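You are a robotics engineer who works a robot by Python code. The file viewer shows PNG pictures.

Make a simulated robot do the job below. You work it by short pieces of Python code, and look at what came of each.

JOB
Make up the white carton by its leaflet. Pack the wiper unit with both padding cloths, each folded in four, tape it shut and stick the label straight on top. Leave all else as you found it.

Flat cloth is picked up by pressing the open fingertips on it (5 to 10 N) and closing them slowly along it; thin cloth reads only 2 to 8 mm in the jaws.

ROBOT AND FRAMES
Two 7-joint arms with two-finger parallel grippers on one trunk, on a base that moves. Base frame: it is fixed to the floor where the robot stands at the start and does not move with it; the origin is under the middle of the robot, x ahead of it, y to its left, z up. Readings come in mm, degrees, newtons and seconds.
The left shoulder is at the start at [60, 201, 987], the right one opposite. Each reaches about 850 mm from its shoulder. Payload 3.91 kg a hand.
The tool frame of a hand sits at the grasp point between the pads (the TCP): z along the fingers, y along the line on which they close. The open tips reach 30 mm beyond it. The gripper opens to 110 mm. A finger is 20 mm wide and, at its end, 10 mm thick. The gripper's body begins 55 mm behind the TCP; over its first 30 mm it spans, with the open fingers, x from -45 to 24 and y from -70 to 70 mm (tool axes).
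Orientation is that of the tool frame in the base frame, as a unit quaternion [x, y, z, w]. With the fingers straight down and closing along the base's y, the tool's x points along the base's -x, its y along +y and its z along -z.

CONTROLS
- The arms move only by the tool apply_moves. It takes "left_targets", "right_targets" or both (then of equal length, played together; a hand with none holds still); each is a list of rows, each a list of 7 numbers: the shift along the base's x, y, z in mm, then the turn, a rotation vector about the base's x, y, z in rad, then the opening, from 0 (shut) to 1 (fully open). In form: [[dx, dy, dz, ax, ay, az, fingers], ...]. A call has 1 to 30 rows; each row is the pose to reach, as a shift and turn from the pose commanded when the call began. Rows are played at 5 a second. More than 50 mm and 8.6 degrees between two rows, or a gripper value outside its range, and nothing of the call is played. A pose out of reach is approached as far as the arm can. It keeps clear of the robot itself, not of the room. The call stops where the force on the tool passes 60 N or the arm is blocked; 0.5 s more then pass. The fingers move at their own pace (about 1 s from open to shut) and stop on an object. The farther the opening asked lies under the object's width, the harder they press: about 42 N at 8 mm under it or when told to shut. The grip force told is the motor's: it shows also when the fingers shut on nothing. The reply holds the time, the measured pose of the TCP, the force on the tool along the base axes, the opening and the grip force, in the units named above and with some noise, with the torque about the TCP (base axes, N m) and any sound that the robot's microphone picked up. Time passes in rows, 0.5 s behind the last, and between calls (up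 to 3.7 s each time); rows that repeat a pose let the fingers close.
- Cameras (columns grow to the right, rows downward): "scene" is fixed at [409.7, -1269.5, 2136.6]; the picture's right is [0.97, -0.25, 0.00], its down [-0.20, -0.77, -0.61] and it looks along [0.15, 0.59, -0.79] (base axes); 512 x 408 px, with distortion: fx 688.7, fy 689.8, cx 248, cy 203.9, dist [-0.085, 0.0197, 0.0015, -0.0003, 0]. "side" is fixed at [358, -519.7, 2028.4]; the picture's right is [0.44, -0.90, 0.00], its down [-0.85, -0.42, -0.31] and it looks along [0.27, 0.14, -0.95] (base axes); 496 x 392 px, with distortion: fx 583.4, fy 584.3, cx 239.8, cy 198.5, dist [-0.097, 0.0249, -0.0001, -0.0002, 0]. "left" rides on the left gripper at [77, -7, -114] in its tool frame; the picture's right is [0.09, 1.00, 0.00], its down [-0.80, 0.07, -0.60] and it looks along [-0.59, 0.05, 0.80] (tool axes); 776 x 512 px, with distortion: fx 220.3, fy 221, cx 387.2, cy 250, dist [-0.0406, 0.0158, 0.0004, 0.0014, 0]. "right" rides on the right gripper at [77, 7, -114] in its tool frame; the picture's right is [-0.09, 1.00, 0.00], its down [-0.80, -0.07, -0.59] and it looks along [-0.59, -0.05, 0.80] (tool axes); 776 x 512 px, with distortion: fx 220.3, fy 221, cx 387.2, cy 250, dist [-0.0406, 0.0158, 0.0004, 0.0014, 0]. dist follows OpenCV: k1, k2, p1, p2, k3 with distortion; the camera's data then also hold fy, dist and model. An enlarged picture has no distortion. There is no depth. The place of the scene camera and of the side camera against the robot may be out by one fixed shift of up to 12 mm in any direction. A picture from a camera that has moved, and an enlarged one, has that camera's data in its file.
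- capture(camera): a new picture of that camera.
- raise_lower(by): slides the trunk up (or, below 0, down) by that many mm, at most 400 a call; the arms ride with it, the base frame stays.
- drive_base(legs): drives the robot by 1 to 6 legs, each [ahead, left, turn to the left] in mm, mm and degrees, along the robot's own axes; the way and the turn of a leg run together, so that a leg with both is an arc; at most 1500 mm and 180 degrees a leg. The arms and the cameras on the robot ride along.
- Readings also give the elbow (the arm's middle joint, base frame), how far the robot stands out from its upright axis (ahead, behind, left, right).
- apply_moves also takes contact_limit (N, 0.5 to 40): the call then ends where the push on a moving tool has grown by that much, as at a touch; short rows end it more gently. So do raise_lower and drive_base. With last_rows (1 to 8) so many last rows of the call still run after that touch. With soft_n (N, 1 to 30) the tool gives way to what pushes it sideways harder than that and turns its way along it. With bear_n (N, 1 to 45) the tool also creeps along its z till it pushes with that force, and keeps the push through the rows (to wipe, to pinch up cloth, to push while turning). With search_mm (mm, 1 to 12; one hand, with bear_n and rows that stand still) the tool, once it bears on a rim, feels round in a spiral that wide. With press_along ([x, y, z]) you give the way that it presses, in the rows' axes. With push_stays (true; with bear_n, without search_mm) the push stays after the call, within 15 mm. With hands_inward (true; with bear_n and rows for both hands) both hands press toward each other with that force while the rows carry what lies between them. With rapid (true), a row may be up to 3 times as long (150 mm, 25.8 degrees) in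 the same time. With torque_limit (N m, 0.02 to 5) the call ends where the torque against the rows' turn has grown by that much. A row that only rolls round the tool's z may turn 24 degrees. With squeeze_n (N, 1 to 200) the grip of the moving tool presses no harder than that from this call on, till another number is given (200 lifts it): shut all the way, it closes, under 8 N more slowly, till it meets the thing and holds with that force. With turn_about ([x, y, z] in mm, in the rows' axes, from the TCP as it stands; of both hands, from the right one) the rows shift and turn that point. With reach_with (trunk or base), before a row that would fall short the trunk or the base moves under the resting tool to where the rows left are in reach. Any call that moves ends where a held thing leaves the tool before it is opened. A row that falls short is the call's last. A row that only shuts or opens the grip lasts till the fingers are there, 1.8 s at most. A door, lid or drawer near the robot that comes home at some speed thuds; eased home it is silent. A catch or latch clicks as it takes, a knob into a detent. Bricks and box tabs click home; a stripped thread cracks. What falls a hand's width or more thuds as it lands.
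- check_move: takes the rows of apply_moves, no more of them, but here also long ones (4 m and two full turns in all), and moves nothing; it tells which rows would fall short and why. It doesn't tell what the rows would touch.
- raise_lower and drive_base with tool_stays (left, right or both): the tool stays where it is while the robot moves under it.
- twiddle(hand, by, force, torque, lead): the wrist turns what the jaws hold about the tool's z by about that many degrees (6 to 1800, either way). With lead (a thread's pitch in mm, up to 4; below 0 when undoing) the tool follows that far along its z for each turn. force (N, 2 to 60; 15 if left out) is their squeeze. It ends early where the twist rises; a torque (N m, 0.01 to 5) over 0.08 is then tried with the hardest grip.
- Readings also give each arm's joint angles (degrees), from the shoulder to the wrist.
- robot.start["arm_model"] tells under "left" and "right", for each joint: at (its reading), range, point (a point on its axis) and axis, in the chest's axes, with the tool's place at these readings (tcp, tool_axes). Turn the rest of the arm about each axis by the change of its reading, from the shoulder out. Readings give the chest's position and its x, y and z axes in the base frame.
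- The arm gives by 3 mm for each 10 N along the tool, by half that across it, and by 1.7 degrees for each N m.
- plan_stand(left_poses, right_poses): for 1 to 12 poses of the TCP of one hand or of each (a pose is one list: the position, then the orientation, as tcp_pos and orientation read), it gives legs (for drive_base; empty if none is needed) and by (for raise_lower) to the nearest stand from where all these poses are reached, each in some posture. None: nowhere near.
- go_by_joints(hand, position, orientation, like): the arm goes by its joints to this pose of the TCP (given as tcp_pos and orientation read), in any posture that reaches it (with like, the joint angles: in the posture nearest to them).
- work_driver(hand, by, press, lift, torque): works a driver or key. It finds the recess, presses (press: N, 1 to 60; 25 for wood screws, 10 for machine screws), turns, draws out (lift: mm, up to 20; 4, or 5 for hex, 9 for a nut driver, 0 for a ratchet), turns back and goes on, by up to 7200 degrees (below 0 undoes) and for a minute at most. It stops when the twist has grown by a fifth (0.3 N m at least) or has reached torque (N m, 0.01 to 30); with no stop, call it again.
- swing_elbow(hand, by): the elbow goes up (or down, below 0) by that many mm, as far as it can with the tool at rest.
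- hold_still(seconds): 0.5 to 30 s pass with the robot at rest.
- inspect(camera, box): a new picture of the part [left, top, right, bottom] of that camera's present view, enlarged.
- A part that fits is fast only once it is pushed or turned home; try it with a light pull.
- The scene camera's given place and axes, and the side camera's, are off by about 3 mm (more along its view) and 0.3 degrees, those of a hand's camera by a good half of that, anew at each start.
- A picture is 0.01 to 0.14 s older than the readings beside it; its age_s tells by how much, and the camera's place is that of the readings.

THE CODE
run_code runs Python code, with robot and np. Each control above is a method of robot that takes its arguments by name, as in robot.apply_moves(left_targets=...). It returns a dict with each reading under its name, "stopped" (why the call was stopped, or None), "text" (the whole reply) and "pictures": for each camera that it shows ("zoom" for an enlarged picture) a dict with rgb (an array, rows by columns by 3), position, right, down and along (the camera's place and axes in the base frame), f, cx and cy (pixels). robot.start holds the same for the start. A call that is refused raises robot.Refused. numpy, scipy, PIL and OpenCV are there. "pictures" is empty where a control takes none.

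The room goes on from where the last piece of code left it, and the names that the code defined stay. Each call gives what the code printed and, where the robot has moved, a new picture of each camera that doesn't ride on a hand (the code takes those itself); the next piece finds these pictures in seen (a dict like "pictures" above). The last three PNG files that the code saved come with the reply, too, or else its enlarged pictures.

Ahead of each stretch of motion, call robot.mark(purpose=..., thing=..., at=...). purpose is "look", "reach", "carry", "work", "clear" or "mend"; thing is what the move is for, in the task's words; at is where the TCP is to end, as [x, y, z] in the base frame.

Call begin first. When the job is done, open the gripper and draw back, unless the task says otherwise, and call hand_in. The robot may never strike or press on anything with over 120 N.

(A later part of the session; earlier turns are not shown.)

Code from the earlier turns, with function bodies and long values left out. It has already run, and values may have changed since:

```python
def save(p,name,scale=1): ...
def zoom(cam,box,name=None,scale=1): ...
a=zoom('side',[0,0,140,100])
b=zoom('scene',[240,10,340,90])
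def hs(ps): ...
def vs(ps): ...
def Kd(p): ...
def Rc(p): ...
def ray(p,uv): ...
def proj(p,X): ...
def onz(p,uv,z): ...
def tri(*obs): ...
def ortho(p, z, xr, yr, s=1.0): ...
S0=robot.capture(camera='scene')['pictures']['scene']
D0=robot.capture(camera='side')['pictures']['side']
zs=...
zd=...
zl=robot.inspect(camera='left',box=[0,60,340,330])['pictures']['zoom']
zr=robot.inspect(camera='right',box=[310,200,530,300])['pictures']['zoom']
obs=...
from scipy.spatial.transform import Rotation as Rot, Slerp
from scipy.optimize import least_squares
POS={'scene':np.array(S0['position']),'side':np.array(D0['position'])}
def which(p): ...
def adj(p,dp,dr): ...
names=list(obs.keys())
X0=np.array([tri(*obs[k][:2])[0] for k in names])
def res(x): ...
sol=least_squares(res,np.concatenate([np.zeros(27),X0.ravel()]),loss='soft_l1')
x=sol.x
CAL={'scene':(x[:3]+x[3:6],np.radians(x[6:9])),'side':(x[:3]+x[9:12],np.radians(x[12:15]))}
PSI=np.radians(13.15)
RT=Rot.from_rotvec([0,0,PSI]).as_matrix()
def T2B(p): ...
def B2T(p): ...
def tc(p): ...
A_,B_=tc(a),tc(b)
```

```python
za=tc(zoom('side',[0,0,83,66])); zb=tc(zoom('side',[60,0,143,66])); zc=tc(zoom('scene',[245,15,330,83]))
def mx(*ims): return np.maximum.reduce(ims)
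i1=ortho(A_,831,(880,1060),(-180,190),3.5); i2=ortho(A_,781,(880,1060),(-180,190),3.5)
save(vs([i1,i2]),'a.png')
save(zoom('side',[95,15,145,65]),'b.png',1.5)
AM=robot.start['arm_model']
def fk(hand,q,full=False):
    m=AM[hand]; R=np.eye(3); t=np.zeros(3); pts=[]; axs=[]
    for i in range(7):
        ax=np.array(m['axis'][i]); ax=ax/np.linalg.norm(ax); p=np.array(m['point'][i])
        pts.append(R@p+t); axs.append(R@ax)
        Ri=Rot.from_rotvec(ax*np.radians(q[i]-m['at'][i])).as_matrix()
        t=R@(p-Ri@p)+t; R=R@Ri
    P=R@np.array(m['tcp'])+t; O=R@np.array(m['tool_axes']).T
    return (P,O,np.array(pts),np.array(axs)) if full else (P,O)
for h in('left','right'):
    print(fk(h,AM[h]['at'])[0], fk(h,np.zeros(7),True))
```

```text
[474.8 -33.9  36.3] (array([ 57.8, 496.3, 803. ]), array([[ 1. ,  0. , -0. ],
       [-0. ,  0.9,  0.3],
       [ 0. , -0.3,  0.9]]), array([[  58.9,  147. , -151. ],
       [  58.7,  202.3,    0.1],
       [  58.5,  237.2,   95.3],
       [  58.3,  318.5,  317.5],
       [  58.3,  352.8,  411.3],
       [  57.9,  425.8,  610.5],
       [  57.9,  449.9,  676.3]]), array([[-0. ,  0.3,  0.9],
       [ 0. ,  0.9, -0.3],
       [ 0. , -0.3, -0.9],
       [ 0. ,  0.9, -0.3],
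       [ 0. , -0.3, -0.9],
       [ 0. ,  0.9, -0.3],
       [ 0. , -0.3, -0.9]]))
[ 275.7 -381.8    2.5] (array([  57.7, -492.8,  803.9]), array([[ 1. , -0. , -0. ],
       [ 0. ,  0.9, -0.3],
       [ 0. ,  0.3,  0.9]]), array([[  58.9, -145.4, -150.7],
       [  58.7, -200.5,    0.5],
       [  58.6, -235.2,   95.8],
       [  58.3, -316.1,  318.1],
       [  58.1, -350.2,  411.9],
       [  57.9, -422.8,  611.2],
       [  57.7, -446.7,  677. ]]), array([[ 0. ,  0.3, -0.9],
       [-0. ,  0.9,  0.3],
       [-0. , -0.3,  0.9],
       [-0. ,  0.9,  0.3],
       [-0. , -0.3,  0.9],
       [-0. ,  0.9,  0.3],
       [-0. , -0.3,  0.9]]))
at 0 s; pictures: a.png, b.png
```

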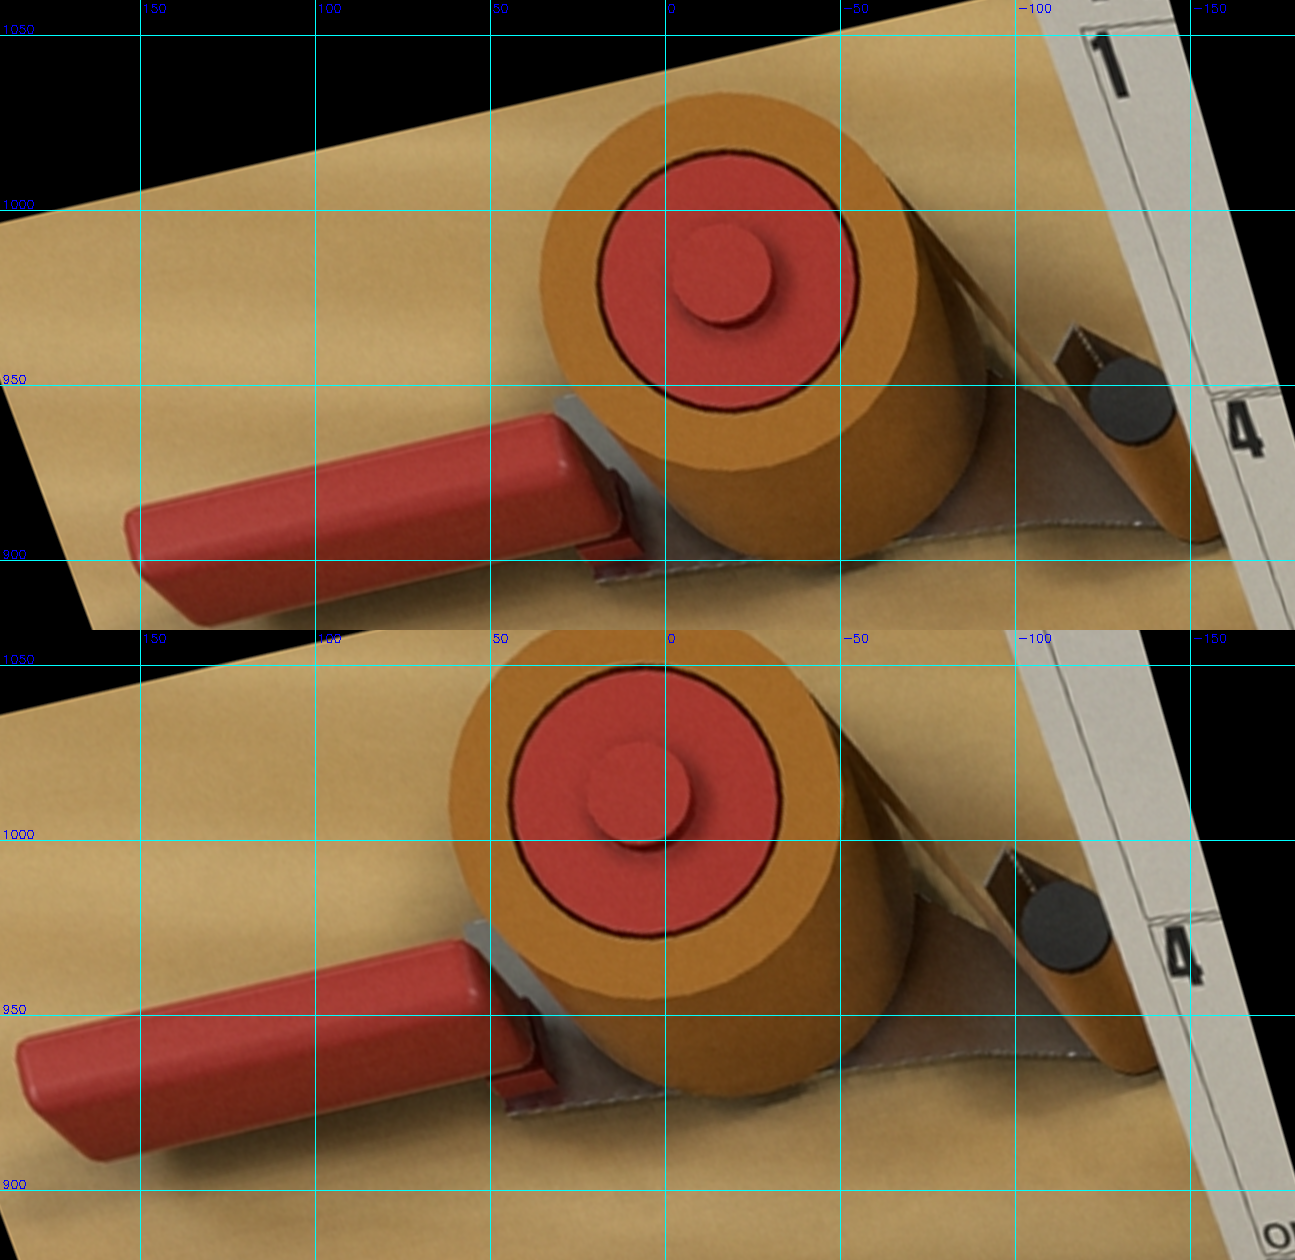

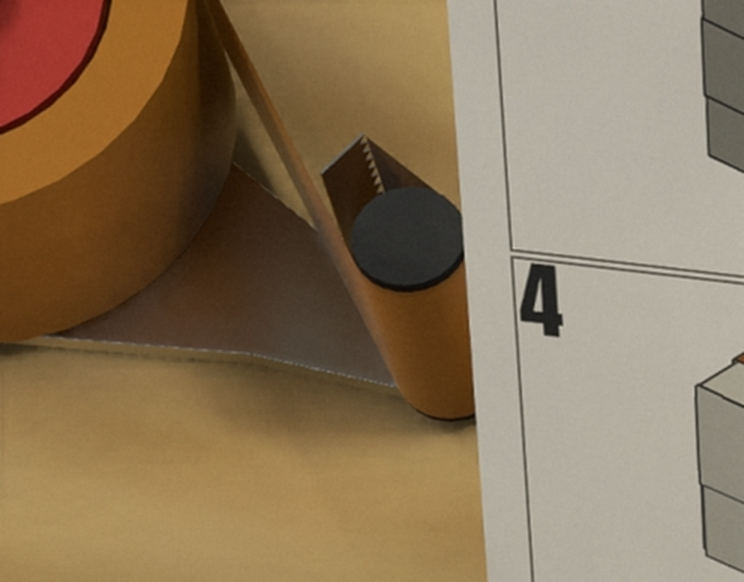

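```python
ST=dict(robot.start); H=('left','right')
def Rq(q): return Rot.from_quat(q).as_matrix()
def meas(h): return B2T(ST[h+'_tcp_pos']), RT.T@Rq(ST[h+'_orientation'])
def force(h): return B2T(ST[h+'_ft_force'])
def basepose():
    x,y,hd=ST['robot x, y, heading']; p=B2T([x,y,0]); return np.array([p[0],p[1],hd-np.degrees(PSI)])
CMD={h:meas(h) for h in H}; OPEN={h:1.0 for h in H}
def rv(ax,deg): return Rot.from_rotvec(np.array(ax,float)/np.linalg.norm(ax)*np.radians(deg)).as_matrix()
U,V,Z=np.eye(3)
def frame(z,x):
    z=np.array(z,float);z/=np.linalg.norm(z);x=np.array(x,float);x=x-z*(x@z);x/=np.linalg.norm(x);return np.stack([x,np.cross(z,x),z],1)
DOWN=frame(-Z,-U)
def ang(R1,R2): return np.degrees(Rot.from_matrix(R2@R1.T).magnitude())
def row(h,p,R,o,ref=None):
    p0,R0=ref or CMD[h]
    return [*map(float,T2B(p-p0)),*map(float,T2B(Rot.from_matrix(R@R0.T).as_rotvec())),float(np.clip(o,0,1))]
def status(r=None):
    for h in H:
        p,R=meas(h); print(f"{h}: p{p} z{np.round(R[:,2],2).tolist()} x{np.round(R[:,0],2).tolist()} w {ST[h+'_width']} g {ST[h+'_grip_force']} F{force(h)} M{np.round(B2T(ST[h+'_wrist_torque']),2).tolist()} q{np.round(ST[h+'_joint angles']).astype(int).tolist()} err {p-CMD[h][0]} {ang(R,CMD[h][1]):.1f}")
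    print('base',basepose(),'chest z',ST['chest position'][2],'t',ST['t'])
KNOWN=('t:','left_','right_','trunk travel','robot x','stands out','chest ')
def take(r,resync=False):
    ST.update({k:v for k,v in r.items() if k!='pictures'})
    extra=[l for l in r['text'].split('\n') if l.strip() and not l.startswith(KNOWN)]
    if r.get('stopped') or extra: print('>>',r.get('stopped'),'|',' / '.join(extra)[:600])
    if resync:
        for h in H: CMD[h]=meas(h)
    return r
def interp(a,b,t):
    R=Rot.from_rotvec(Rot.from_matrix(b[1]@a[1].T).as_rotvec()*t).as_matrix()@a[1]
    return (a[0]+(b[0]-a[0])*t,R,a[2]+(b[2]-a[2])*t)
def dense(wl,wr,step,astep,smooth=0):
    # waypoint lists (p,R,open) of equal length, or None; resampled jointly to rows
    W={h:[(CMD[h][0],CMD[h][1],OPEN[h])]+[(np.array(p,float),R,o) for p,R,o in w] for h,w in zip(H,(wl,wr)) if w}
    n=len(next(iter(W.values())))-1
    c=np.array([max(max(np.linalg.norm(w[i+1][0]-w[i][0])/step,ang(w[i][1],w[i+1][1])/astep) for w in W.values()) for i in range(n)])
    if smooth:
        s=np.concatenate([[0],np.cumsum(np.maximum(c,1e-3))]); N=int(np.ceil(s[-1])); ts=np.interp(np.linspace(0,s[-1],N+1)[1:],s,np.arange(n+1))
    else:
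        ts=np.concatenate([i+np.arange(1,k+1)/k for i,k in enumerate(np.maximum(np.ceil(c-1e-6),1).astype(int))])
    out={}
    for h,w in W.items():
        out[h]=[interp(w[min(int(t),n-1)],w[min(int(t),n-1)+1],t-min(int(t),n-1)) for t in ts]
        if smooth>1:
            P=np.array([w[0][0]]+[x[0] for x in out[h]])
            for _ in range(smooth-1): P[1:-1]=0.25*P[:-2]+0.5*P[1:-1]+0.25*P[2:]
            out[h]=[(P[i+1],x[1],x[2]) for i,x in enumerate(out[h])]
    return out
def play(D,**kw):
    n=len(next(iter(D.values()))); k=int(np.ceil(n/30)); m=int(np.ceil(n/k))
    for i in range(0,n,m):
        args={h+'_targets':[row(h,*x) for x in w[i:i+m]] for h,w in D.items()}
        r=take(robot.apply_moves(**args,**kw))
        for h,w in D.items():
            last=w[i:i+m][-1]; CMD[h]=(last[0],last[1]); OPEN[h]=last[2]
        off=[h for h in D if np.linalg.norm(meas(h)[0]-CMD[h][0])>12 or ang(meas(h)[1],CMD[h][1])>6]
        if r['stopped'] or off or 'bear_n' in kw or 'soft_n' in kw:
            for h in D: CMD[h]=meas(h)
            if r['stopped'] or off:
                if off and not r['stopped']: print('OFF',off)
                return r
    return r
def go(left=None,right=None,step=40,astep=7.5,smooth=0,**kw): return play(dense(left,right,step,astep,smooth),**kw)
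def grip(left=None,right=None,n=1,**kw):
    D={h:[(CMD[h][0],CMD[h][1],o)]*n for h,o in zip(H,(left,right)) if o is not None}
    return play(D,**kw)
def check(left=None,right=None,base=None,dz=0):
    # poses in the table frame, as if the base stood at base=(u,v,heading) and the trunk dz higher
    b0=basepose(); args={}
    for h,w in zip(H,(left,right)):
        if not w: continue
        rows=[]
        for p,R,o in w:
            p=np.array(p,float)
            if base is not None:
                Q=rv(Z,b0[2]-base[2]); p=Q@(p-np.array([base[0],base[1],0]))+np.array([b0[0],b0[1],0]); R=Q@R
            rows.append(row(h,p-dz*Z,R,o))
        args[h+'_targets']=rows
    r=robot.check_move(**args); print(r['text']); return r
def mark(purpose,thing,at): robot.mark(purpose=purpose,thing=thing,at=[float(round(x)) for x in T2B(at)])
def cap(cam): return tc(robot.capture(camera=cam)['pictures'][cam])
def zm(cam,box): return tc(zoom(cam,[int(round(x)) for x in box]))
def look(cam,X,w=83):
    p=cap(cam); c=proj(p,X)[0]; Hh,Ww=p['rgb'].shape[:2]; h=w*Hh/Ww
    x0=np.clip(c[0]-w/2,0,Ww-w); y0=np.clip(c[1]-h/2,0,Hh-h)
    return zm(cam,[x0,y0,x0+w,y0+h])
def drive(u,v,hd,**kw):
    b=basepose(); d=rv(Z,-b[2])@np.array([u-b[0],v-b[1],0])
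    return take(robot.drive_base(legs=[[float(d[0]),float(d[1]),float(hd-b[2])]],**kw),True)
status()
ZT=778.5
HR=frame(U,-V); HL=frame(U,V)
def arcb(th): return np.array([0,190*(1-np.cos(np.radians(th))),190*np.sin(np.radians(th))])
for RL,nm in((HR,'camR'),(HL,'camL')):
  for bu in(-150,-60):
    print('=====',nm,bu)
    pl=np.array([352,-530,780.]); pr=np.array([365,-715,786.])
    Lw=[((330,-450,900),rv(V,45)@RL,.3),(pl-30*U,RL,.3),(pl,RL,0),(pl,RL,0),(pl,RL,0),(pl,RL,0)]
    Rw=[((330,-715,900),rv(V,45)@HR,.3),(pr-30*U+25*Z,rv(V,20)@HR,.3),(pr+arcb(5),HR,0),(pr+arcb(45),HR,0),(pr+arcb(90),HR,0),(pr+arcb(112),HR,0)]
    check(Lw,Rw,base=(bu,-560,0))
```

```text
left: p[ 456.8 -143.6 1021.1] z[-0.0, 0.0, -1.0] x[-0.97, 0.23, 0.0] w 109.9 g 0.2 F[0. 0. 0.] M[0.0, 0.0, 0.0] q[-38, 41, -3, 69, -15, 82, 39] err [0. 0. 0.] 0.0
right: p[ 183.8 -437.   987.1] z[0.0, 0.0, -1.0] x[-0.97, 0.23, 0.0] w 109.9 g 0.1 F[0. 0. 0.] M[0.0, 0.0, 0.0] q[17, -11, -7, 115, -21, 69, -17] err [0. 0. 0.] 0.0
base [  0.5  -0.2 -13.1] chest z 986.3 t 0.0
===== camR -150
right hand would fall short: row 2, 3, 4, 5, 6 (row 2: joint 5 at its end (1 is at the shoulder); short by 20.0 mm and 7.0 degrees; another posture of the arm reaches the last pose; with reach_with the robot looks for a place from which the rows are in reach)
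===== camR -60
left hand would fall short: row 2, 3, 4 (row 2: the arm would meet the robot's body; short by 42.0 mm and 14.0 degrees; the last pose is in reach with the trunk moved by -100.0 mm; with reach_with the robot looks for a place from which the rows are in reach)
right hand would fall short: row 3, 4 (row 3: the arm would meet the robot's body; short by 20.0 mm and 14.0 degrees; another posture of the arm reaches the last pose; with reach_with the robot looks for a place from which the rows are in reach)
===== camL -150
right hand would fall short: row 2, 3, 4, 5, 6 (row 2: joint 5 at its end (1 is at the shoulder); short by 20.0 mm and 7.0 degrees; another posture of the arm reaches the last pose; with reach_with the robot looks for a place from which the rows are in reach)
===== camL -60
left hand would fall short: row 2, 3, 4 (row 2: the arm would meet the robot's body; short by 42.0 mm and 14.0 degrees; the last pose is in reach with the trunk moved by -100.0 mm; with reach_with the robot looks for a place from which the rows are in reach)
right hand would fall short: row 3, 4 (row 3: the arm would meet the robot's body; short by 20.0 mm and 14.0 degrees; another posture of the arm reaches the last pose; with reach_with the robot looks for a place from which the rows are in reach)
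at 0 s; pictures: scene, side
```

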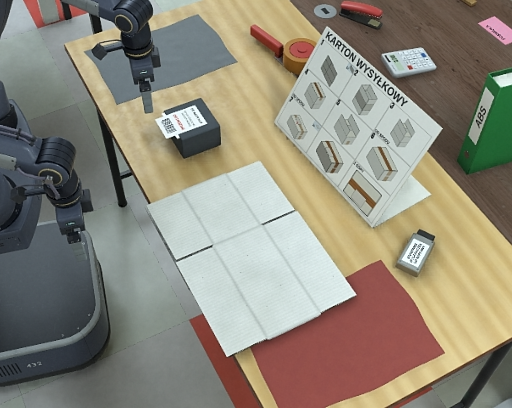

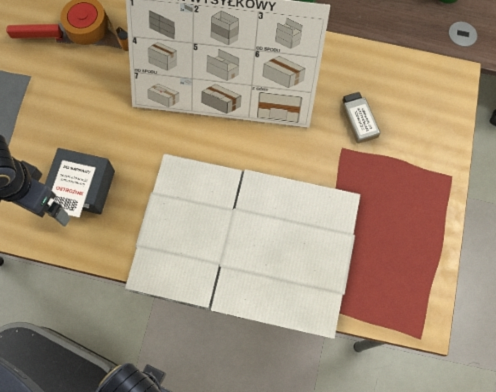

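```python
Lc=cap('left');Rc_=cap('right')
save(hs([ortho(Rc_,0,(-900,1100),(-1800,900),0.28),ortho(Lc,0,(-900,1100),(-1800,900),0.28)]),'a.png')
import io,contextlib
def chk(*a,**k):
    with contextlib.redirect_stdout(io.StringIO()): r=check(*a,**k)
    return r['text']
for bu in(-250,-150):
  for dz in(-250,-150,0,120):
    for RR,nm in((HR,'camR'),(HL,'camL')):
        Lw=[(pl-30*U,RR,.3),(pl,RR,0)]
        Rw=[(pr-30*U+25*Z,rv(V,20)@RR,.3),(pr+arcb(5),RR,0),(pr+arcb(45),RR,0),(pr+arcb(90),RR,0),(pr+arcb(112),RR,0)]
        print(bu,dz,nm,'L:',chk(Lw,None,base=(bu,-560,0),dz=dz)[:110],'|| R:',chk(None,Rw,base=(bu,-560,0),dz=dz)[:120])
```

```text
-250 -250 camR L: every row is in reach || R: right hand would fall short: row 3, 4, 5 (row 3: the arm would meet the other arm; short by 112.0 mm and 0.0 degrees; th
-250 -250 camL L: every row is in reach || R: right hand would fall short: row 3, 4, 5 (row 3: the arm would meet the other arm; short by 114.0 mm and 0.0 degrees; th
-250 -150 camR L: every row is in reach || R: right hand would fall short: row 2, 3, 4, 5 (row 2: joint 5 at its end (1 is at the shoulder); short by 16.0 mm and 12.0
-250 -150 camL L: every row is in reach || R: right hand would fall short: row 3, 4, 5 (row 3: the arm would meet the other arm; short by 99.0 mm and 0.0 degrees; ano
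-250 0 camR L: every row is in reach || R: right hand would fall short: row 4, 5 (row 4: the arm would meet the other arm; short by 44.0 mm and 0.0 degrees; anothe
-250 0 camL L: every row is in reach || R: right hand would fall short: row 4, 5 (row 4: the arm would meet the other arm; short by 44.0 mm and 0.0 degrees; anothe
-250 120 camR L: every row is in reach || R: every row is in reach
-250 120 camL L: every row is in reach || R: every row is in reach
-150 -250 camR L: every row is in reach || R: right hand would fall short: row 3, 4, 5 (row 3: the arm would meet the other arm; short by 28.0 mm and 0.0 degrees; the
-150 -250 camL L: every row is in reach || R: right hand would fall short: row 4, 5 (row 4: the arm would meet the other arm; short by 145.0 mm and 0.0 degrees; the l
-150 -150 camR L: every row is in reach || R: right hand would fall short: row 2, 4, 5 (row 2: joint 5 at its end (1 is at the shoulder); short by 14.0 mm and 10.0 de
-150 -150 camL L: every row is in reach || R: right hand would fall short: row 4, 5 (row 4: the arm would meet the other arm; short by 121.0 mm and 0.0 degrees; anoth
-150 0 camR L: every row is in reach || R: right hand would fall short: row 2, 3 (row 2: joint 1, 2 at its end (1 is at the shoulder); short by 21.0 mm and 15.0 de
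-150 0 camL L: every row is in reach || R: every row is in reach
-150 120 camR L: every row is in reach || R: right hand would fall short: row 1 (row 1: the arm would meet the other arm; short by 45.0 mm and 11.0 degrees; another 
-150 120 camL L: every row is in reach || R: every row is in reach
at 0 s; pictures: scene, side, a.png
```

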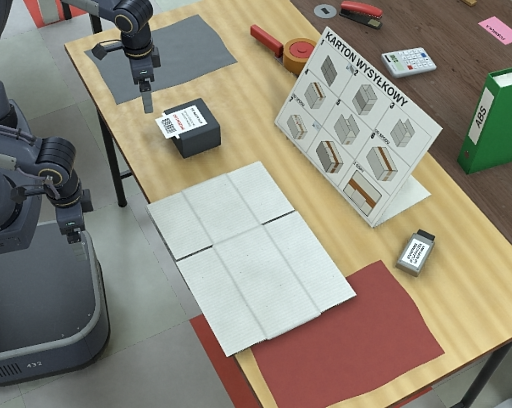

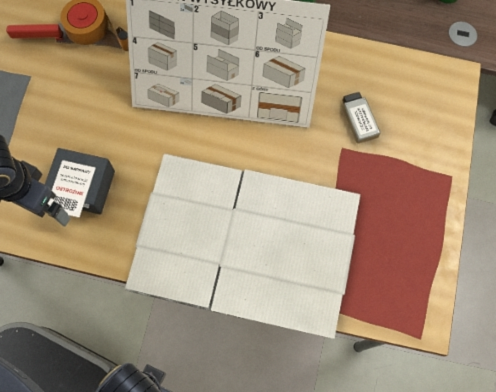

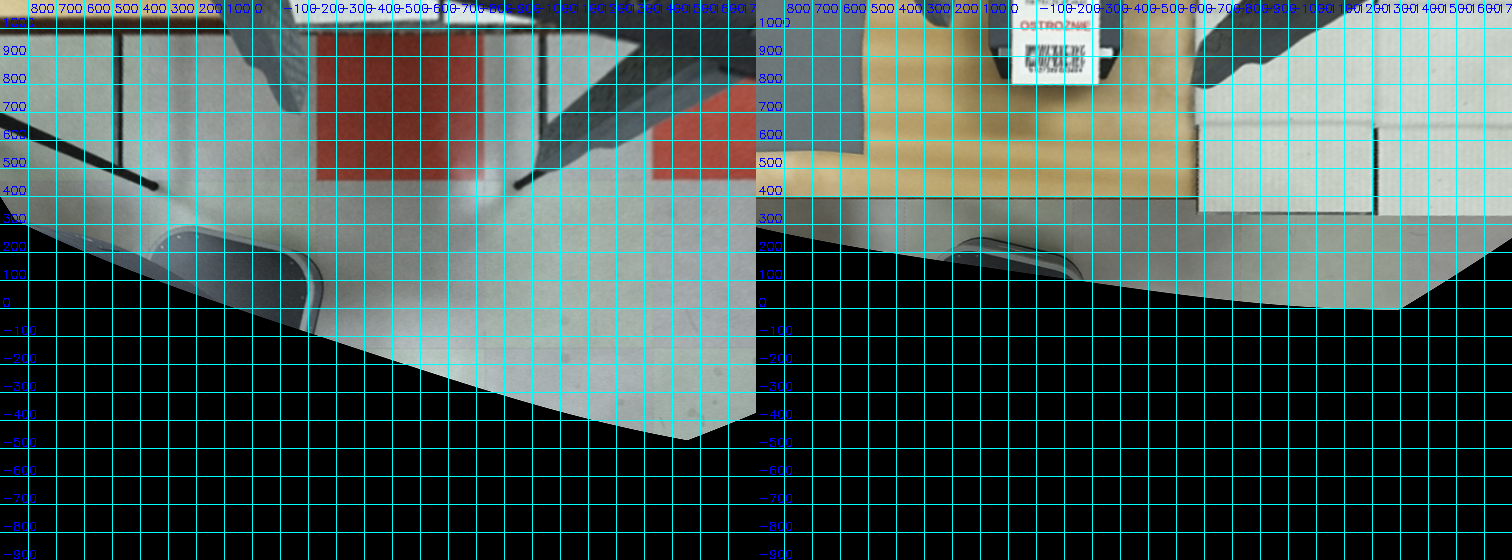

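```python
def standup(P,R,phi,uend,lift=18):
    piv=np.array([690,0,779.]); Q=rv(V,phi); t=phi/90
    return Q@(P-piv)+piv+np.array([(uend-690)*t,0,lift*min(1,t*4)]),Q@R
for bu,bv,dz,uend in((-180,-560,120,290),(-230,-560,120,260),(-180,-520,150,290)):
  for nl,RL0 in(('Lr',HR),('Ll',HL)):
    for nr,RR0 in(('Rr',HR),('Rl',HL)):
      for yl,yr in((0,0),(-15,12)):
        RL=rv(Z,yl)@RL0; RR=rv(Z,yr)@RR0
        Lw=[(pl-30*U+20*Z,RL,.3),(pl-30*U,RL,.3)]+[(pl,RL,0)]*5
        Rw=[(pr-60*U+45*Z,rv(V,20)@RR,.3),(pr-30*U+25*Z,rv(V,20)@RR,.3),(pr+arcb(5),RR,0),(pr+arcb(45),RR,0),(pr+arcb(90),RR,0),(pr+arcb(112),RR,0),(pr+arcb(90),RR,0)]
        for phi in(22,45,68,90):
            Lw.append((*standup(pl,RL,phi,uend),0)); Rw.append((*standup(pr+arcb(90),RR,phi,uend),0))
        print(bu,bv,dz,nl,nr,yl,yr,' ;; '.join(l[:120] for l in chk(Lw,Rw,base=(bu,bv,0),dz=dz).split('\n')))
```

```text
-180 -560 120 Lr Rr 0 0 left hand would fall short: row 11 (row 11: the arm would meet the other arm; short by 18.0 mm and 11.0 degrees; another ;; right hand would fall short: row 6, 7, 11 (row 6: the arm would meet the other arm; short by 72.0 mm and 0.0 degrees; no
-180 -560 120 Lr Rr -15 12 left hand would fall short: row 11 (row 11: the arm would meet the other arm; short by 6.0 mm and 3.0 degrees; another p ;; right hand would fall short: row 1, 2, 3, 4, 5, 6, 7, 11 (row 1: joint 5 at its end (1 is at the shoulder); short by 117
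-180 -560 120 Lr Rl 0 0 left hand would fall short: row 11 (row 11: the arm would meet the other arm; short by 17.0 mm and 10.0 degrees; another ;; right hand would fall short: row 5, 6, 7, 11 (row 5: the arm would meet the other arm; short by 9.0 mm and 0.0 degrees; 
-180 -560 120 Lr Rl -15 12 left hand would fall short: row 8, 9, 10, 11 (row 8: the arm would meet the other arm; short by 40.0 mm and 6.0 degrees; ;; right hand would fall short: row 5, 6, 7, 8, 9, 10, 11 (row 5: the arm would meet the other arm; short by 6.0 mm and 0.0
-180 -560 120 Ll Rr 0 0 left hand would fall short: row 8 (row 8: the arm would meet the other arm; short by 112.0 mm and 16.0 degrees; another  ;; right hand would fall short: row 5, 6, 7, 8, 11 (row 5: the arm would meet the other arm; short by 62.0 mm and 0.0 degre
-180 -560 120 Ll Rr -15 12 left hand would fall short: row 8, 9, 10, 11 (row 8: joint 5 at its end (1 is at the shoulder); short by 20.0 mm and 3.0 ;; right hand would fall short: row 1, 2, 3, 4, 5, 6, 7, 8, 11 (row 1: joint 5 at its end (1 is at the shoulder); short by 
-180 -560 120 Ll Rl 0 0 left hand would fall short: row 10, 11 (row 10: the arm would meet the robot's body; short by 75.0 mm and 25.0 degrees;  ;; right hand would fall short: row 5, 6, 7, 8, 11 (row 5: the arm would meet the other arm; short by 127.0 mm and 0.0 degr
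-180 -560 120 Ll Rl -15 12 left hand would fall short: row 8, 9, 10, 11 (row 8: joint 5 at its end (1 is at the shoulder); short by 9.0 mm and 3.0  ;; right hand would fall short: row 5, 6, 7, 8, 9, 10, 11 (row 5: the arm would meet the other arm; short by 67.0 mm and 0.
-230 -560 120 Lr Rr 0 0 right hand would fall short: row 1, 6, 7, 11 (row 1: joint 5 at its end (1 is at the shoulder); short by 61.0 mm and 15.
-230 -560 120 Lr Rr -15 12 left hand would fall short: row 11 (row 11: the arm would meet the other arm; short by 16.0 mm and 12.0 degrees; another ;; right hand would fall short: row 11 (row 11: the arm would meet the other arm; short by 34.0 mm and 14.0 degrees; no cle
-230 -560 120 Lr Rl 0 0 left hand would fall short: row 11 (row 11: the arm would meet the other arm; short by 17.0 mm and 12.0 degrees; another ;; right hand would fall short: row 6, 7, 11 (row 6: the arm would meet the other arm; short by 68.0 mm and 0.0 degrees; no
-230 -560 120 Lr Rl -15 12 left hand would fall short: row 8, 9, 10, 11 (row 8: the arm would meet the other arm; short by 49.0 mm and 7.0 degrees; ;; right hand would fall short: row 8, 9, 10, 11 (row 8: joint 5, 7 at its end (1 is at the shoulder); short by 116.0 mm an
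-230 -560 120 Ll Rr 0 0 right hand would fall short: row 1, 5, 6, 7, 8, 11 (row 1: joint 5 at its end (1 is at the shoulder); short by 61.0 mm a
-230 -560 120 Ll Rr -15 12 left hand would fall short: row 8, 9, 10, 11 (row 8: joint 5 at its end (1 is at the shoulder); short by 41.0 mm and 6.0 ;; right hand would fall short: row 1, 2, 3, 4, 5, 6, 7, 8, 10, 11 (row 1: joint 5 at its end (1 is at the shoulder); short
-230 -560 120 Ll Rl 0 0 left hand would fall short: row 11 (row 11: the arm would meet the other arm; short by 17.0 mm and 12.0 degrees; another ;; right hand would fall short: row 5, 6, 7, 8, 11 (row 5: the arm would meet the other arm; short by 101.0 mm and 0.0 degr
-230 -560 120 Ll Rl -15 12 left hand would fall short: row 8, 9, 10, 11 (row 8: joint 5 at its end (1 is at the shoulder); short by 39.0 mm and 5.0 ;; right hand would fall short: row 5, 6, 7, 8, 9, 10, 11 (row 5: the arm would meet the other arm; short by 14.0 mm and 0.
-180 -520 150 Lr Rr 0 0 right hand would fall short: row 1, 2, 3, 6, 7, 11 (row 1: joint 5 at its end (1 is at the shoulder); short by 110.0 mm 
-180 -520 150 Lr Rr -15 12 left hand would fall short: row 11 (row 11: the arm would meet the other arm; short by 3.0 mm and 2.0 degrees; another p ;; right hand would fall short: row 6, 11 (row 6: the arm would meet the other arm; short by 23.0 mm and 0.0 degrees; no cl
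-180 -520 150 Lr Rl 0 0 left hand would fall short: row 8, 9, 10, 11 (row 8: the arm would meet the other arm; short by 39.0 mm and 5.0 degrees; ;; right hand would fall short: row 5, 6, 7, 8, 9, 10, 11 (row 5: the arm would meet the other arm; short by 103.0 mm and 0
-180 -520 150 Lr Rl -15 12 left hand would fall short: row 8, 9, 10, 11 (row 8: the arm would meet the other arm; short by 25.0 mm and 3.0 degrees; ;; right hand would fall short: row 6, 7, 8, 9, 10, 11 (row 6: the arm would meet the other arm; short by 66.0 mm and 0.0 d
-180 -520 150 Ll Rr 0 0 left hand would fall short: row 8, 11 (row 8: the arm would meet the other arm; short by 92.0 mm and 14.0 degrees; anoth ;; right hand would fall short: row 1, 2, 3, 4, 5, 6, 7, 8, 11 (row 1: joint 5 at its end (1 is at the shoulder); short by 
-180 -520 150 Ll Rr -15 12 right hand would fall short: row 1, 2, 3, 4, 5, 6, 7, 8 (row 1: joint 5 at its end (1 is at the shoulder); short by 127.
-180 -520 150 Ll Rl 0 0 left hand would fall short: row 8, 9, 10, 11 (row 8: the arm would meet the other arm; short by 39.0 mm and 5.0 degrees; ;; right hand would fall short: row 5, 6, 7, 8, 9, 10, 11 (row 5: the arm would meet the other arm; short by 102.0 mm and 0
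-180 -520 150 Ll Rl -15 12 left hand would fall short: row 9, 10, 11 (row 9: the arm would meet the other arm; short by 108.0 mm and 23.0 degrees;  ;; right hand would fall short: row 5, 6, 7, 8, 9, 10, 11 (row 5: the arm would meet the other arm; short by 39.0 mm and 0.
at 0 s; pictures: scene, side
```

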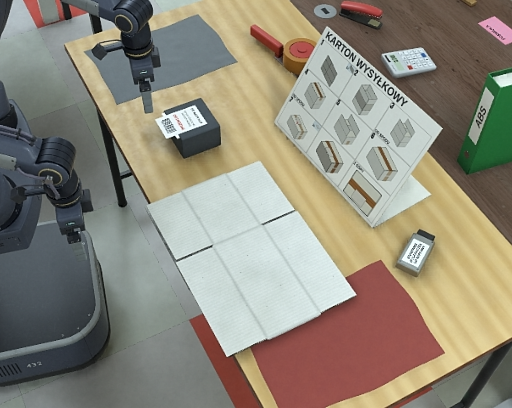

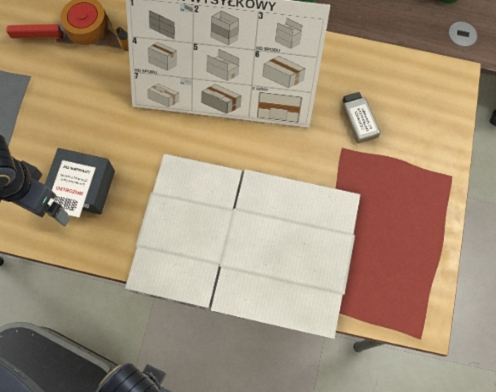

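```python
pl2=np.array([352,-360,780.]); pr=np.array([365,-720,786.])
for bu,bv,dz,uend in((-180,-560,120,290),(-230,-560,120,260),(-230,-500,120,260),(-230,-520,0,230),(-230,-520,150,260)):
  for nl,RL0 in(('Lr',HR),):
    for nr,RR0 in(('Rr',HR),('Rl',HL)):
      for yl,yr in((0,0),(-15,0),(-15,12)):
        RL=rv(Z,yl)@RL0; RR=rv(Z,yr)@RR0
        Lw=[(pl-30*U+20*Z,RL0,.3),(pl-30*U,RL0,.3),(pl,RL0,0)]+[(pl2,RL,0)]*4
        Rw=[(pr-60*U+45*Z,rv(V,20)@RR,.3),(pr-30*U+25*Z,rv(V,20)@RR,.3),(pr+arcb(5),RR,0),(pr+arcb(45),RR,0),(pr+arcb(90),RR,0),(pr+arcb(115),RR,0),(pr+arcb(90),RR,0)]
        for phi in(22,45,68,90):
            Lw.append((*standup(pl2,RL,phi,uend),0)); Rw.append((*standup(pr+arcb(90),RR,phi,uend),0))
        print(bu,bv,dz,nl,nr,yl,yr,' ;; '.join(l[:110].replace('hand would fall short','') for l in chk(Lw,Rw,base=(bu,bv,0),dz=dz).split('\n')))
```

```text
-180 -560 120 Lr Rr 0 0 right : row 6, 11 (row 6: the arm would meet the other arm; short by 6.0 mm and 0.0 degre
-180 -560 120 Lr Rr -15 0 right : row 11 (row 11: joint 4 at its end (1 is at the shoulder); short by 25.0 mm and 1
-180 -560 120 Lr Rr -15 12 right : row 1, 2, 3, 4, 5, 6, 7, 11 (row 1: joint 5 at its end (1 is at the shoulder); sh
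-180 -560 120 Lr Rl 0 0 right : row 5, 6, 7, 11 (row 5: the arm would meet the other arm; short by 3.0 mm and 0.0
-180 -560 120 Lr Rl -15 0 right : row 11 (row 11: joint 4 at its end (1 is at the shoulder); short by 26.0 mm and 1
-180 -560 120 Lr Rl -15 12 right : row 8, 9, 10, 11 (row 8: joint 5, 7 at its end (1 is at the shoulder); short by 1
-230 -560 120 Lr Rr 0 0 right : row 1, 2, 6, 11 (row 1: joint 5 at its end (1 is at the shoulder); short by 69.0 
-230 -560 120 Lr Rr -15 0 right : row 1, 2, 11 (row 1: joint 5 at its end (1 is at the shoulder); short by 69.0 mm 
-230 -560 120 Lr Rr -15 12 right : row 1, 2, 3, 4, 5, 6, 7, 8, 11 (row 1: joint 5 at its end (1 is at the shoulder);
-230 -560 120 Lr Rl 0 0 right : row 6, 7, 11 (row 6: the arm would meet the other arm; short by 45.0 mm and 0.0 d
-230 -560 120 Lr Rl -15 0 right : row 11 (row 11: joint 4 at its end (1 is at the shoulder); short by 38.0 mm and 1
-230 -560 120 Lr Rl -15 12 right : row 8, 9, 10, 11 (row 8: joint 5, 7 at its end (1 is at the shoulder); short by 1
-230 -500 120 Lr Rr 0 0 right : row 1, 2, 3, 4, 5, 6, 7, 11 (row 1: joint 5 at its end (1 is at the shoulder); sh
-230 -500 120 Lr Rr -15 0 right : row 1, 2, 3, 4, 5, 11 (row 1: joint 5 at its end (1 is at the shoulder); short by
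-230 -500 120 Lr Rr -15 12 right : row 1, 2, 3, 4, 5, 6, 7, 8, 11 (row 1: joint 2, 5 at its end (1 is at the shoulde
-230 -500 120 Lr Rl 0 0 right : row 6, 7, 11 (row 6: the arm would meet the other arm; short by 60.0 mm and 0.0 d
-230 -500 120 Lr Rl -15 0 right : row 11 (row 11: joint 4 at its end (1 is at the shoulder); short by 26.0 mm and 1
-230 -500 120 Lr Rl -15 12 right : row 8, 9, 10, 11 (row 8: joint 5, 7 at its end (1 is at the shoulder); short by 1
-230 -520 0 Lr Rr 0 0 right : row 1, 2, 3, 4, 5, 6, 7, 11 (row 1: joint 5 at its end (1 is at the shoulder); sh
-230 -520 0 Lr Rr -15 0 right : row 1, 2, 3, 4, 5, 6, 11 (row 1: joint 5 at its end (1 is at the shoulder); short
-230 -520 0 Lr Rr -15 12 right : row 3, 4, 5, 6, 7, 8, 11 (row 3: joint 2, 5 at its end (1 is at the shoulder); sh
-230 -520 0 Lr Rl 0 0 right : row 11 (row 11: joint 4 at its end (1 is at the shoulder); short by 55.0 mm and 2
-230 -520 0 Lr Rl -15 0 right : row 11 (row 11: joint 4 at its end (1 is at the shoulder); short by 55.0 mm and 2
-230 -520 0 Lr Rl -15 12 right : row 5, 6, 7, 8, 9, 10, 11 (row 5: joint 5 at its end (1 is at the shoulder); shor
-230 -520 150 Lr Rr 0 0 right : row 1, 2, 3, 4, 6, 7, 11 (row 1: joint 5 at its end (1 is at the shoulder); short
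-230 -520 150 Lr Rr -15 0 right : row 1, 2, 3, 4, 11 (row 1: joint 5 at its end (1 is at the shoulder); short by 11
-230 -520 150 Lr Rr -15 12 right : row 1, 2, 3, 4, 5, 6, 7, 8, 11 (row 1: joint 5 at its end (1 is at the shoulder);
-230 -520 150 Lr Rl 0 0 right : row 6, 7, 8, 9, 10, 11 (row 6: the arm would meet the other arm; short by 48.0 mm
-230 -520 150 Lr Rl -15 0 right : row 8, 9, 10, 11 (row 8: joint 5, 7 at its end (1 is at the shoulder); short by 1
-230 -520 150 Lr Rl -15 12 right : row 8, 9, 10, 11 (row 8: joint 5, 7 at its end (1 is at the shoulder); short by 1
at 0 s; pictures: scene, side
```

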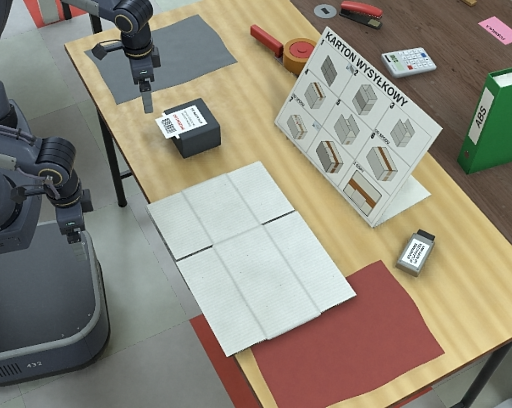

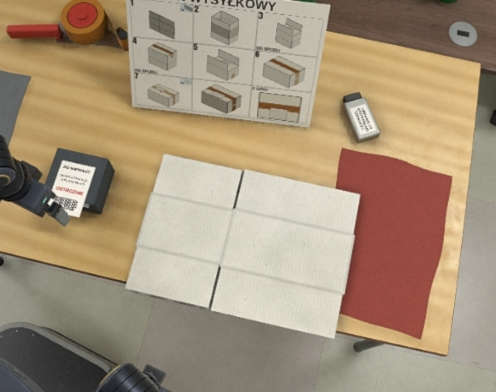

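```python
def drive(u,v,hd,**kw):
    b=basepose(); th=hd-b[2]; d=rv(Z,-b[2]-th/2)@np.array([u-b[0],v-b[1],0]); d=d/np.sinc(np.radians(th)/2/np.pi)
    return take(robot.drive_base(legs=[[float(d[0]),float(d[1]),float(th)]],**kw),True)
def trunk(by,**kw): return take(robot.raise_lower(by=float(by),**kw),True)
mark('reach','white carton',(340,-720,800))
drive(-180,-560,0)
trunk(120)
status()
```

```text
left: p[ 298.3 -579.7 1140.8] z[-0.0, 0.0, -1.0] x[-1.0, -0.01, 0.0] w 109.9 g 0.0 F[ 0.1 -0.2  0.4] M[0.04, 0.02, 0.0] q[-38, 41, -2, 69, -15, 82, 39] err [0. 0. 0.] 0.0
right: p[ 101.3 -928.9 1106.9] z[-0.0, 0.0, -1.0] x[-1.0, -0.01, 0.0] w 109.9 g 0.0 F[ 0.1 -0.   0.1] M[0.01, 0.01, 0.0] q[17, -11, -6, 115, -21, 69, -17] err [0. 0. 0.] 0.0
base [-179.8 -546.4    0. ] chest z 1105.7 t 5.4
at 5 s; pictures: scene, side
```

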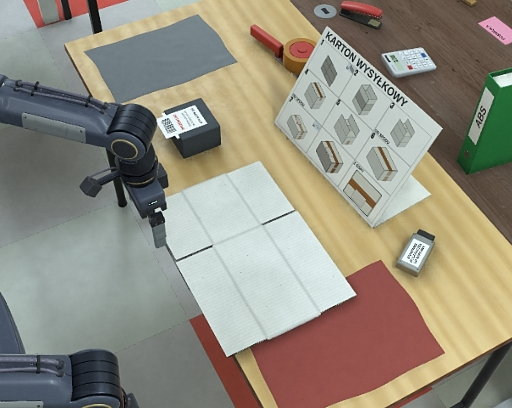

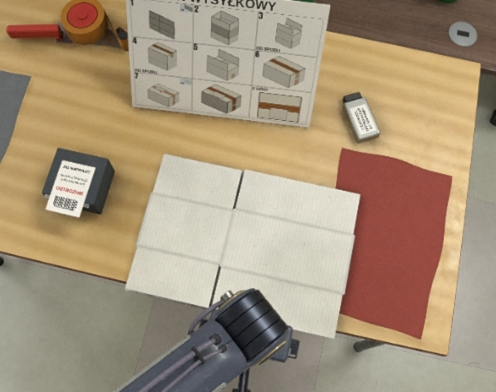

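```python
RR20=rv(V,20)@HR
def tcp_for(corner,R,o,up=1):
    # TCP so that the pad's tip corner of the lower finger is at 'corner'
    y=R[:,1]*np.sign(R[2,1])
    return np.array(corner,float)-30*R[:,2]+up*y*55*o
preR=tcp_for((350,-715,788.5),RR20,.25); preL=np.array([312,-528,781.])
RLy=rv(Z,-15)@HR
def planA(midL,midR):
    Lw=[midL,(preL,HR,.2),(preL,HR,.2),(pl,HR,0)]+[(pl2,RLy,0)]*4
    Rw=[midR,(preR,RR20,.25),(preR+np.array([25,0,20]),RR20,.25),(pr+arcb(10),HR,0),(pr+arcb(45),HR,0),(pr+arcb(90),HR,0),(pr+arcb(115),HR,0),(pr+arcb(90),HR,0)]
    for phi in(22,45,68):
        Lw.append((*standup(pl2,RLy,phi,290),0)); Rw.append((*standup(pr+arcb(90),HR,phi,290),0))
    return Lw,Rw
def mid(h,p,R,t=.5,dp=(0,0,0),o=.5):
    m=interp((*CMD[h],0),(p,R,0),t); return (m[0]+np.array(dp),m[1],o)
print(preR)
for dR in((0,0,0),(0,60,0),(0,-60,0),(60,0,0),(0,0,-60)):
    Lw,Rw=planA(mid('left',preL,HR,dp=(0,30,0)),mid('right',preR,RR20,dp=dR))
    print(dR,chk(Lw,Rw))
```

```text
[ 326.5 -715.   811.7]
(0, 0, 0) right hand would fall short: row 2, 3 (row 2: joint 5 at its end (1 is at the shoulder); short by 86.0 mm and 23.0 degrees; no clear posture reaches the last pose from here; it does with the base 0.0 mm ahead and 100.0 to the left; it does with the tool turned by [27.0, 6.0, 11.0] degrees about the base axes; with reach_with the robot looks for a place from which the rows are in reach)
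(0, 60, 0) right hand would fall short: row 3 (row 3: the arm would meet the other arm; short by 19.0 mm and 0.0 degrees; no clear posture reaches the last pose from here; it does with the base 0.0 mm ahead and 100.0 to the left; it does with the tool turned by [27.0, 6.0, 11.0] degrees about the base axes; with reach_with the robot looks for a place from which the rows are in reach)
(0, -60, 0) right hand would fall short: row 2, 3, 4, 5 (row 2: joint 5 at its end (1 is at the shoulder); short by 129.0 mm and 28.0 degrees; no clear posture reaches the last pose from here; it does with the base 0.0 mm ahead and 100.0 to the left; it does with the tool turned by [27.0, 6.0, 11.0] degrees about the base axes; with reach_with the robot looks for a place from which the rows are in reach)
(60, 0, 0) right hand would fall short: row 2 (row 2: joint 5 at its end (1 is at the shoulder); short by 73.0 mm and 22.0 degrees; no clear posture reaches the last pose from here; it does with the base 0.0 mm ahead and 100.0 to the left; it does with the tool turned by [27.0, 6.0, 11.0] degrees about the base axes; with reach_with the robot looks for a place from which the rows are in reach)
(0, 0, -60) right hand would fall short: row 2, 3 (row 2: joint 5 at its end (1 is at the shoulder); short by 72.0 mm and 23.0 degrees; no clear posture reaches the last pose from here; it does with the base 0.0 mm ahead and 100.0 to the left; it does with the tool turned by [27.0, 6.0, 11.0] degrees about the base axes; with reach_with the robot looks for a place from which the rows are in reach)
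at 5 s; pictures: scene, side
```

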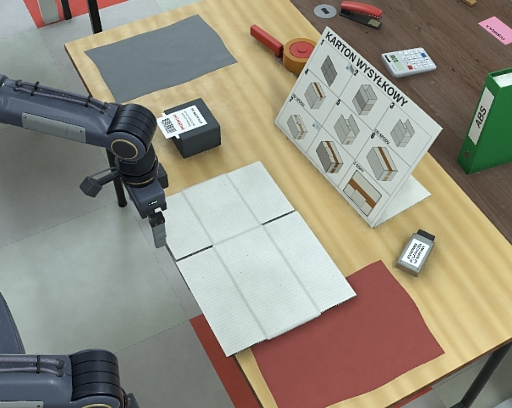

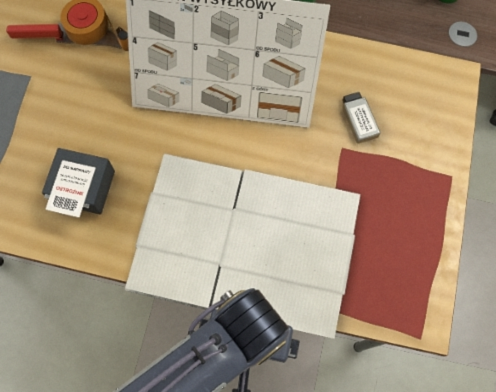

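```python
def planB(yr,dR,tm=.5,yl=-15,vr=-735,vl=-513):
    RRa=rv(Z,yr)@RR20; RRb=rv(Z,yr)@HR; RL=rv(Z,yl)@HR
    preR=tcp_for((350,vr,788.5),RRa,.25); pl=np.array([379,vl,781.])-30*RL[:,2]; preL=pl-38*RL[:,2]
    pr=np.array([365,vr,786.]); pl2=np.array([352,-360,780.])
    Lw=[mid('left',preL,RL,dp=(0,30,0)),(preL,RL,.2),(preL,RL,.2),(pl,RL,0),(pl,RL,0)]+[(pl2,RL,0)]*4
    Rw=[mid('right',preR,RRa,t=tm,dp=dR),(preR,RRa,.25),(preR+np.array([25,0,20]),RRa,.25),(preR+np.array([45,0,10]),RRa,.25),(pr+arcb(12),RRb,0),(pr+arcb(45),RRb,0),(pr+arcb(90),RRb,0),(pr+arcb(115),RRb,0),(pr+arcb(90),RRb,0)]
    for phi in(22,45,60):
        Lw.append((*standup(pl2,RL,phi,270),0)); Rw.append((*standup(pr+arcb(90),RRb,phi,270),0))
    return Lw,Rw
for yr in(0,-8,-15):
  for dR in((0,0,0),(0,50,0),(0,100,0),(0,60,-60)):
    print(yr,dR,chk(*planB(yr,dR))[:200])
```

```text
0 (0, 0, 0) right hand would fall short: row 2, 3, 4, 5 (row 2: joint 5 at its end (1 is at the shoulder); short by 100.0 mm and 26.0 degrees; no clear posture reaches the last pose from here; it does with the ba
0 (0, 50, 0) right hand would fall short: row 2, 3, 4 (row 2: joint 5 at its end (1 is at the shoulder); short by 72.0 mm and 21.0 degrees; no clear posture reaches the last pose from here; it does with the base -
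0 (0, 100, 0) every row is in reach
0 (0, 60, -60) every row is in reach
-8 (0, 0, 0) every row is in reach
-8 (0, 50, 0) every row is in reach
-8 (0, 100, 0) every row is in reach
-8 (0, 60, -60) every row is in reach
-15 (0, 0, 0) every row is in reach
-15 (0, 50, 0) every row is in reach
-15 (0, 100, 0) every row is in reach
-15 (0, 60, -60) every row is in reach
at 5 s; pictures: scene, side
```

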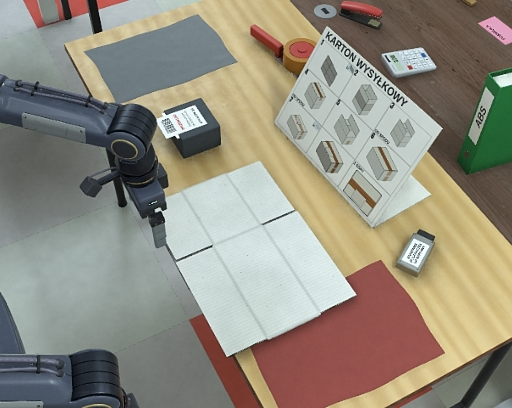

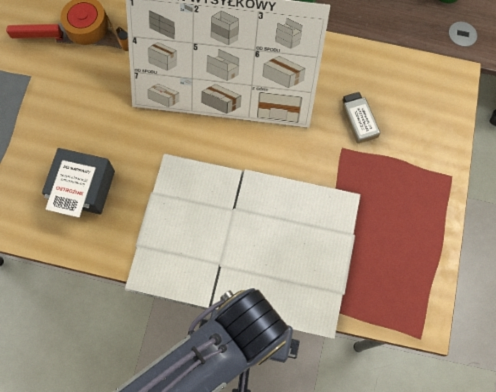

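```python
Lw,Rw=planB(0,(0,90,-50))
D=dense(Lw[:2],Rw[:2],45,7.5,smooth=3); print(len(D['left']))
t=chk(D['left'],D['right']); print(t)
if t.startswith('every'):
    mark('reach','white carton',Rw[1][0])
    play(D); status()
    pR=cap('right'); pL=cap('left')
    zR=look('right',(362,-735,790),130); zL=look('left',(362,-510,785),130)
    save(hs([pL,pR]),'a.png'); save(hs([zL,zR]),'b.png')
```

```text
15
every row is in reach
>> None | left joints allow a turn about the tool's z of: [90.0, -150.0] / right joints allow a turn about the tool's z of: [50.0, -320.0]
left: p[ 312.7 -494.4  782.3] z[0.97, -0.26, -0.0] x[-0.26, -0.97, 0.0] w 22.1 g 0.0 F[ 1.3 -0.1  0.3] M[0.01, 0.21, -0.02] q[10, 97, 4, 102, -25, -100, 59] err [-0.6  1.   1.3] 0.3
right: p[ 325.4 -733.7  812.5] z[0.94, 0.0, -0.34] x[0.0, -1.0, -0.0] w 27.1 g 0.0 F[ 1.7 -0.1  0.3] M[-0.03, 0.15, 0.01] q[-34, 96, -45, 118, -164, 79, 125] err [-1.1  1.3  0.8] 0.2
base [-179.8 -546.4    0. ] chest z 1106.7 t 9.6
at 10 s; pictures: scene, side, a.png, b.png
```

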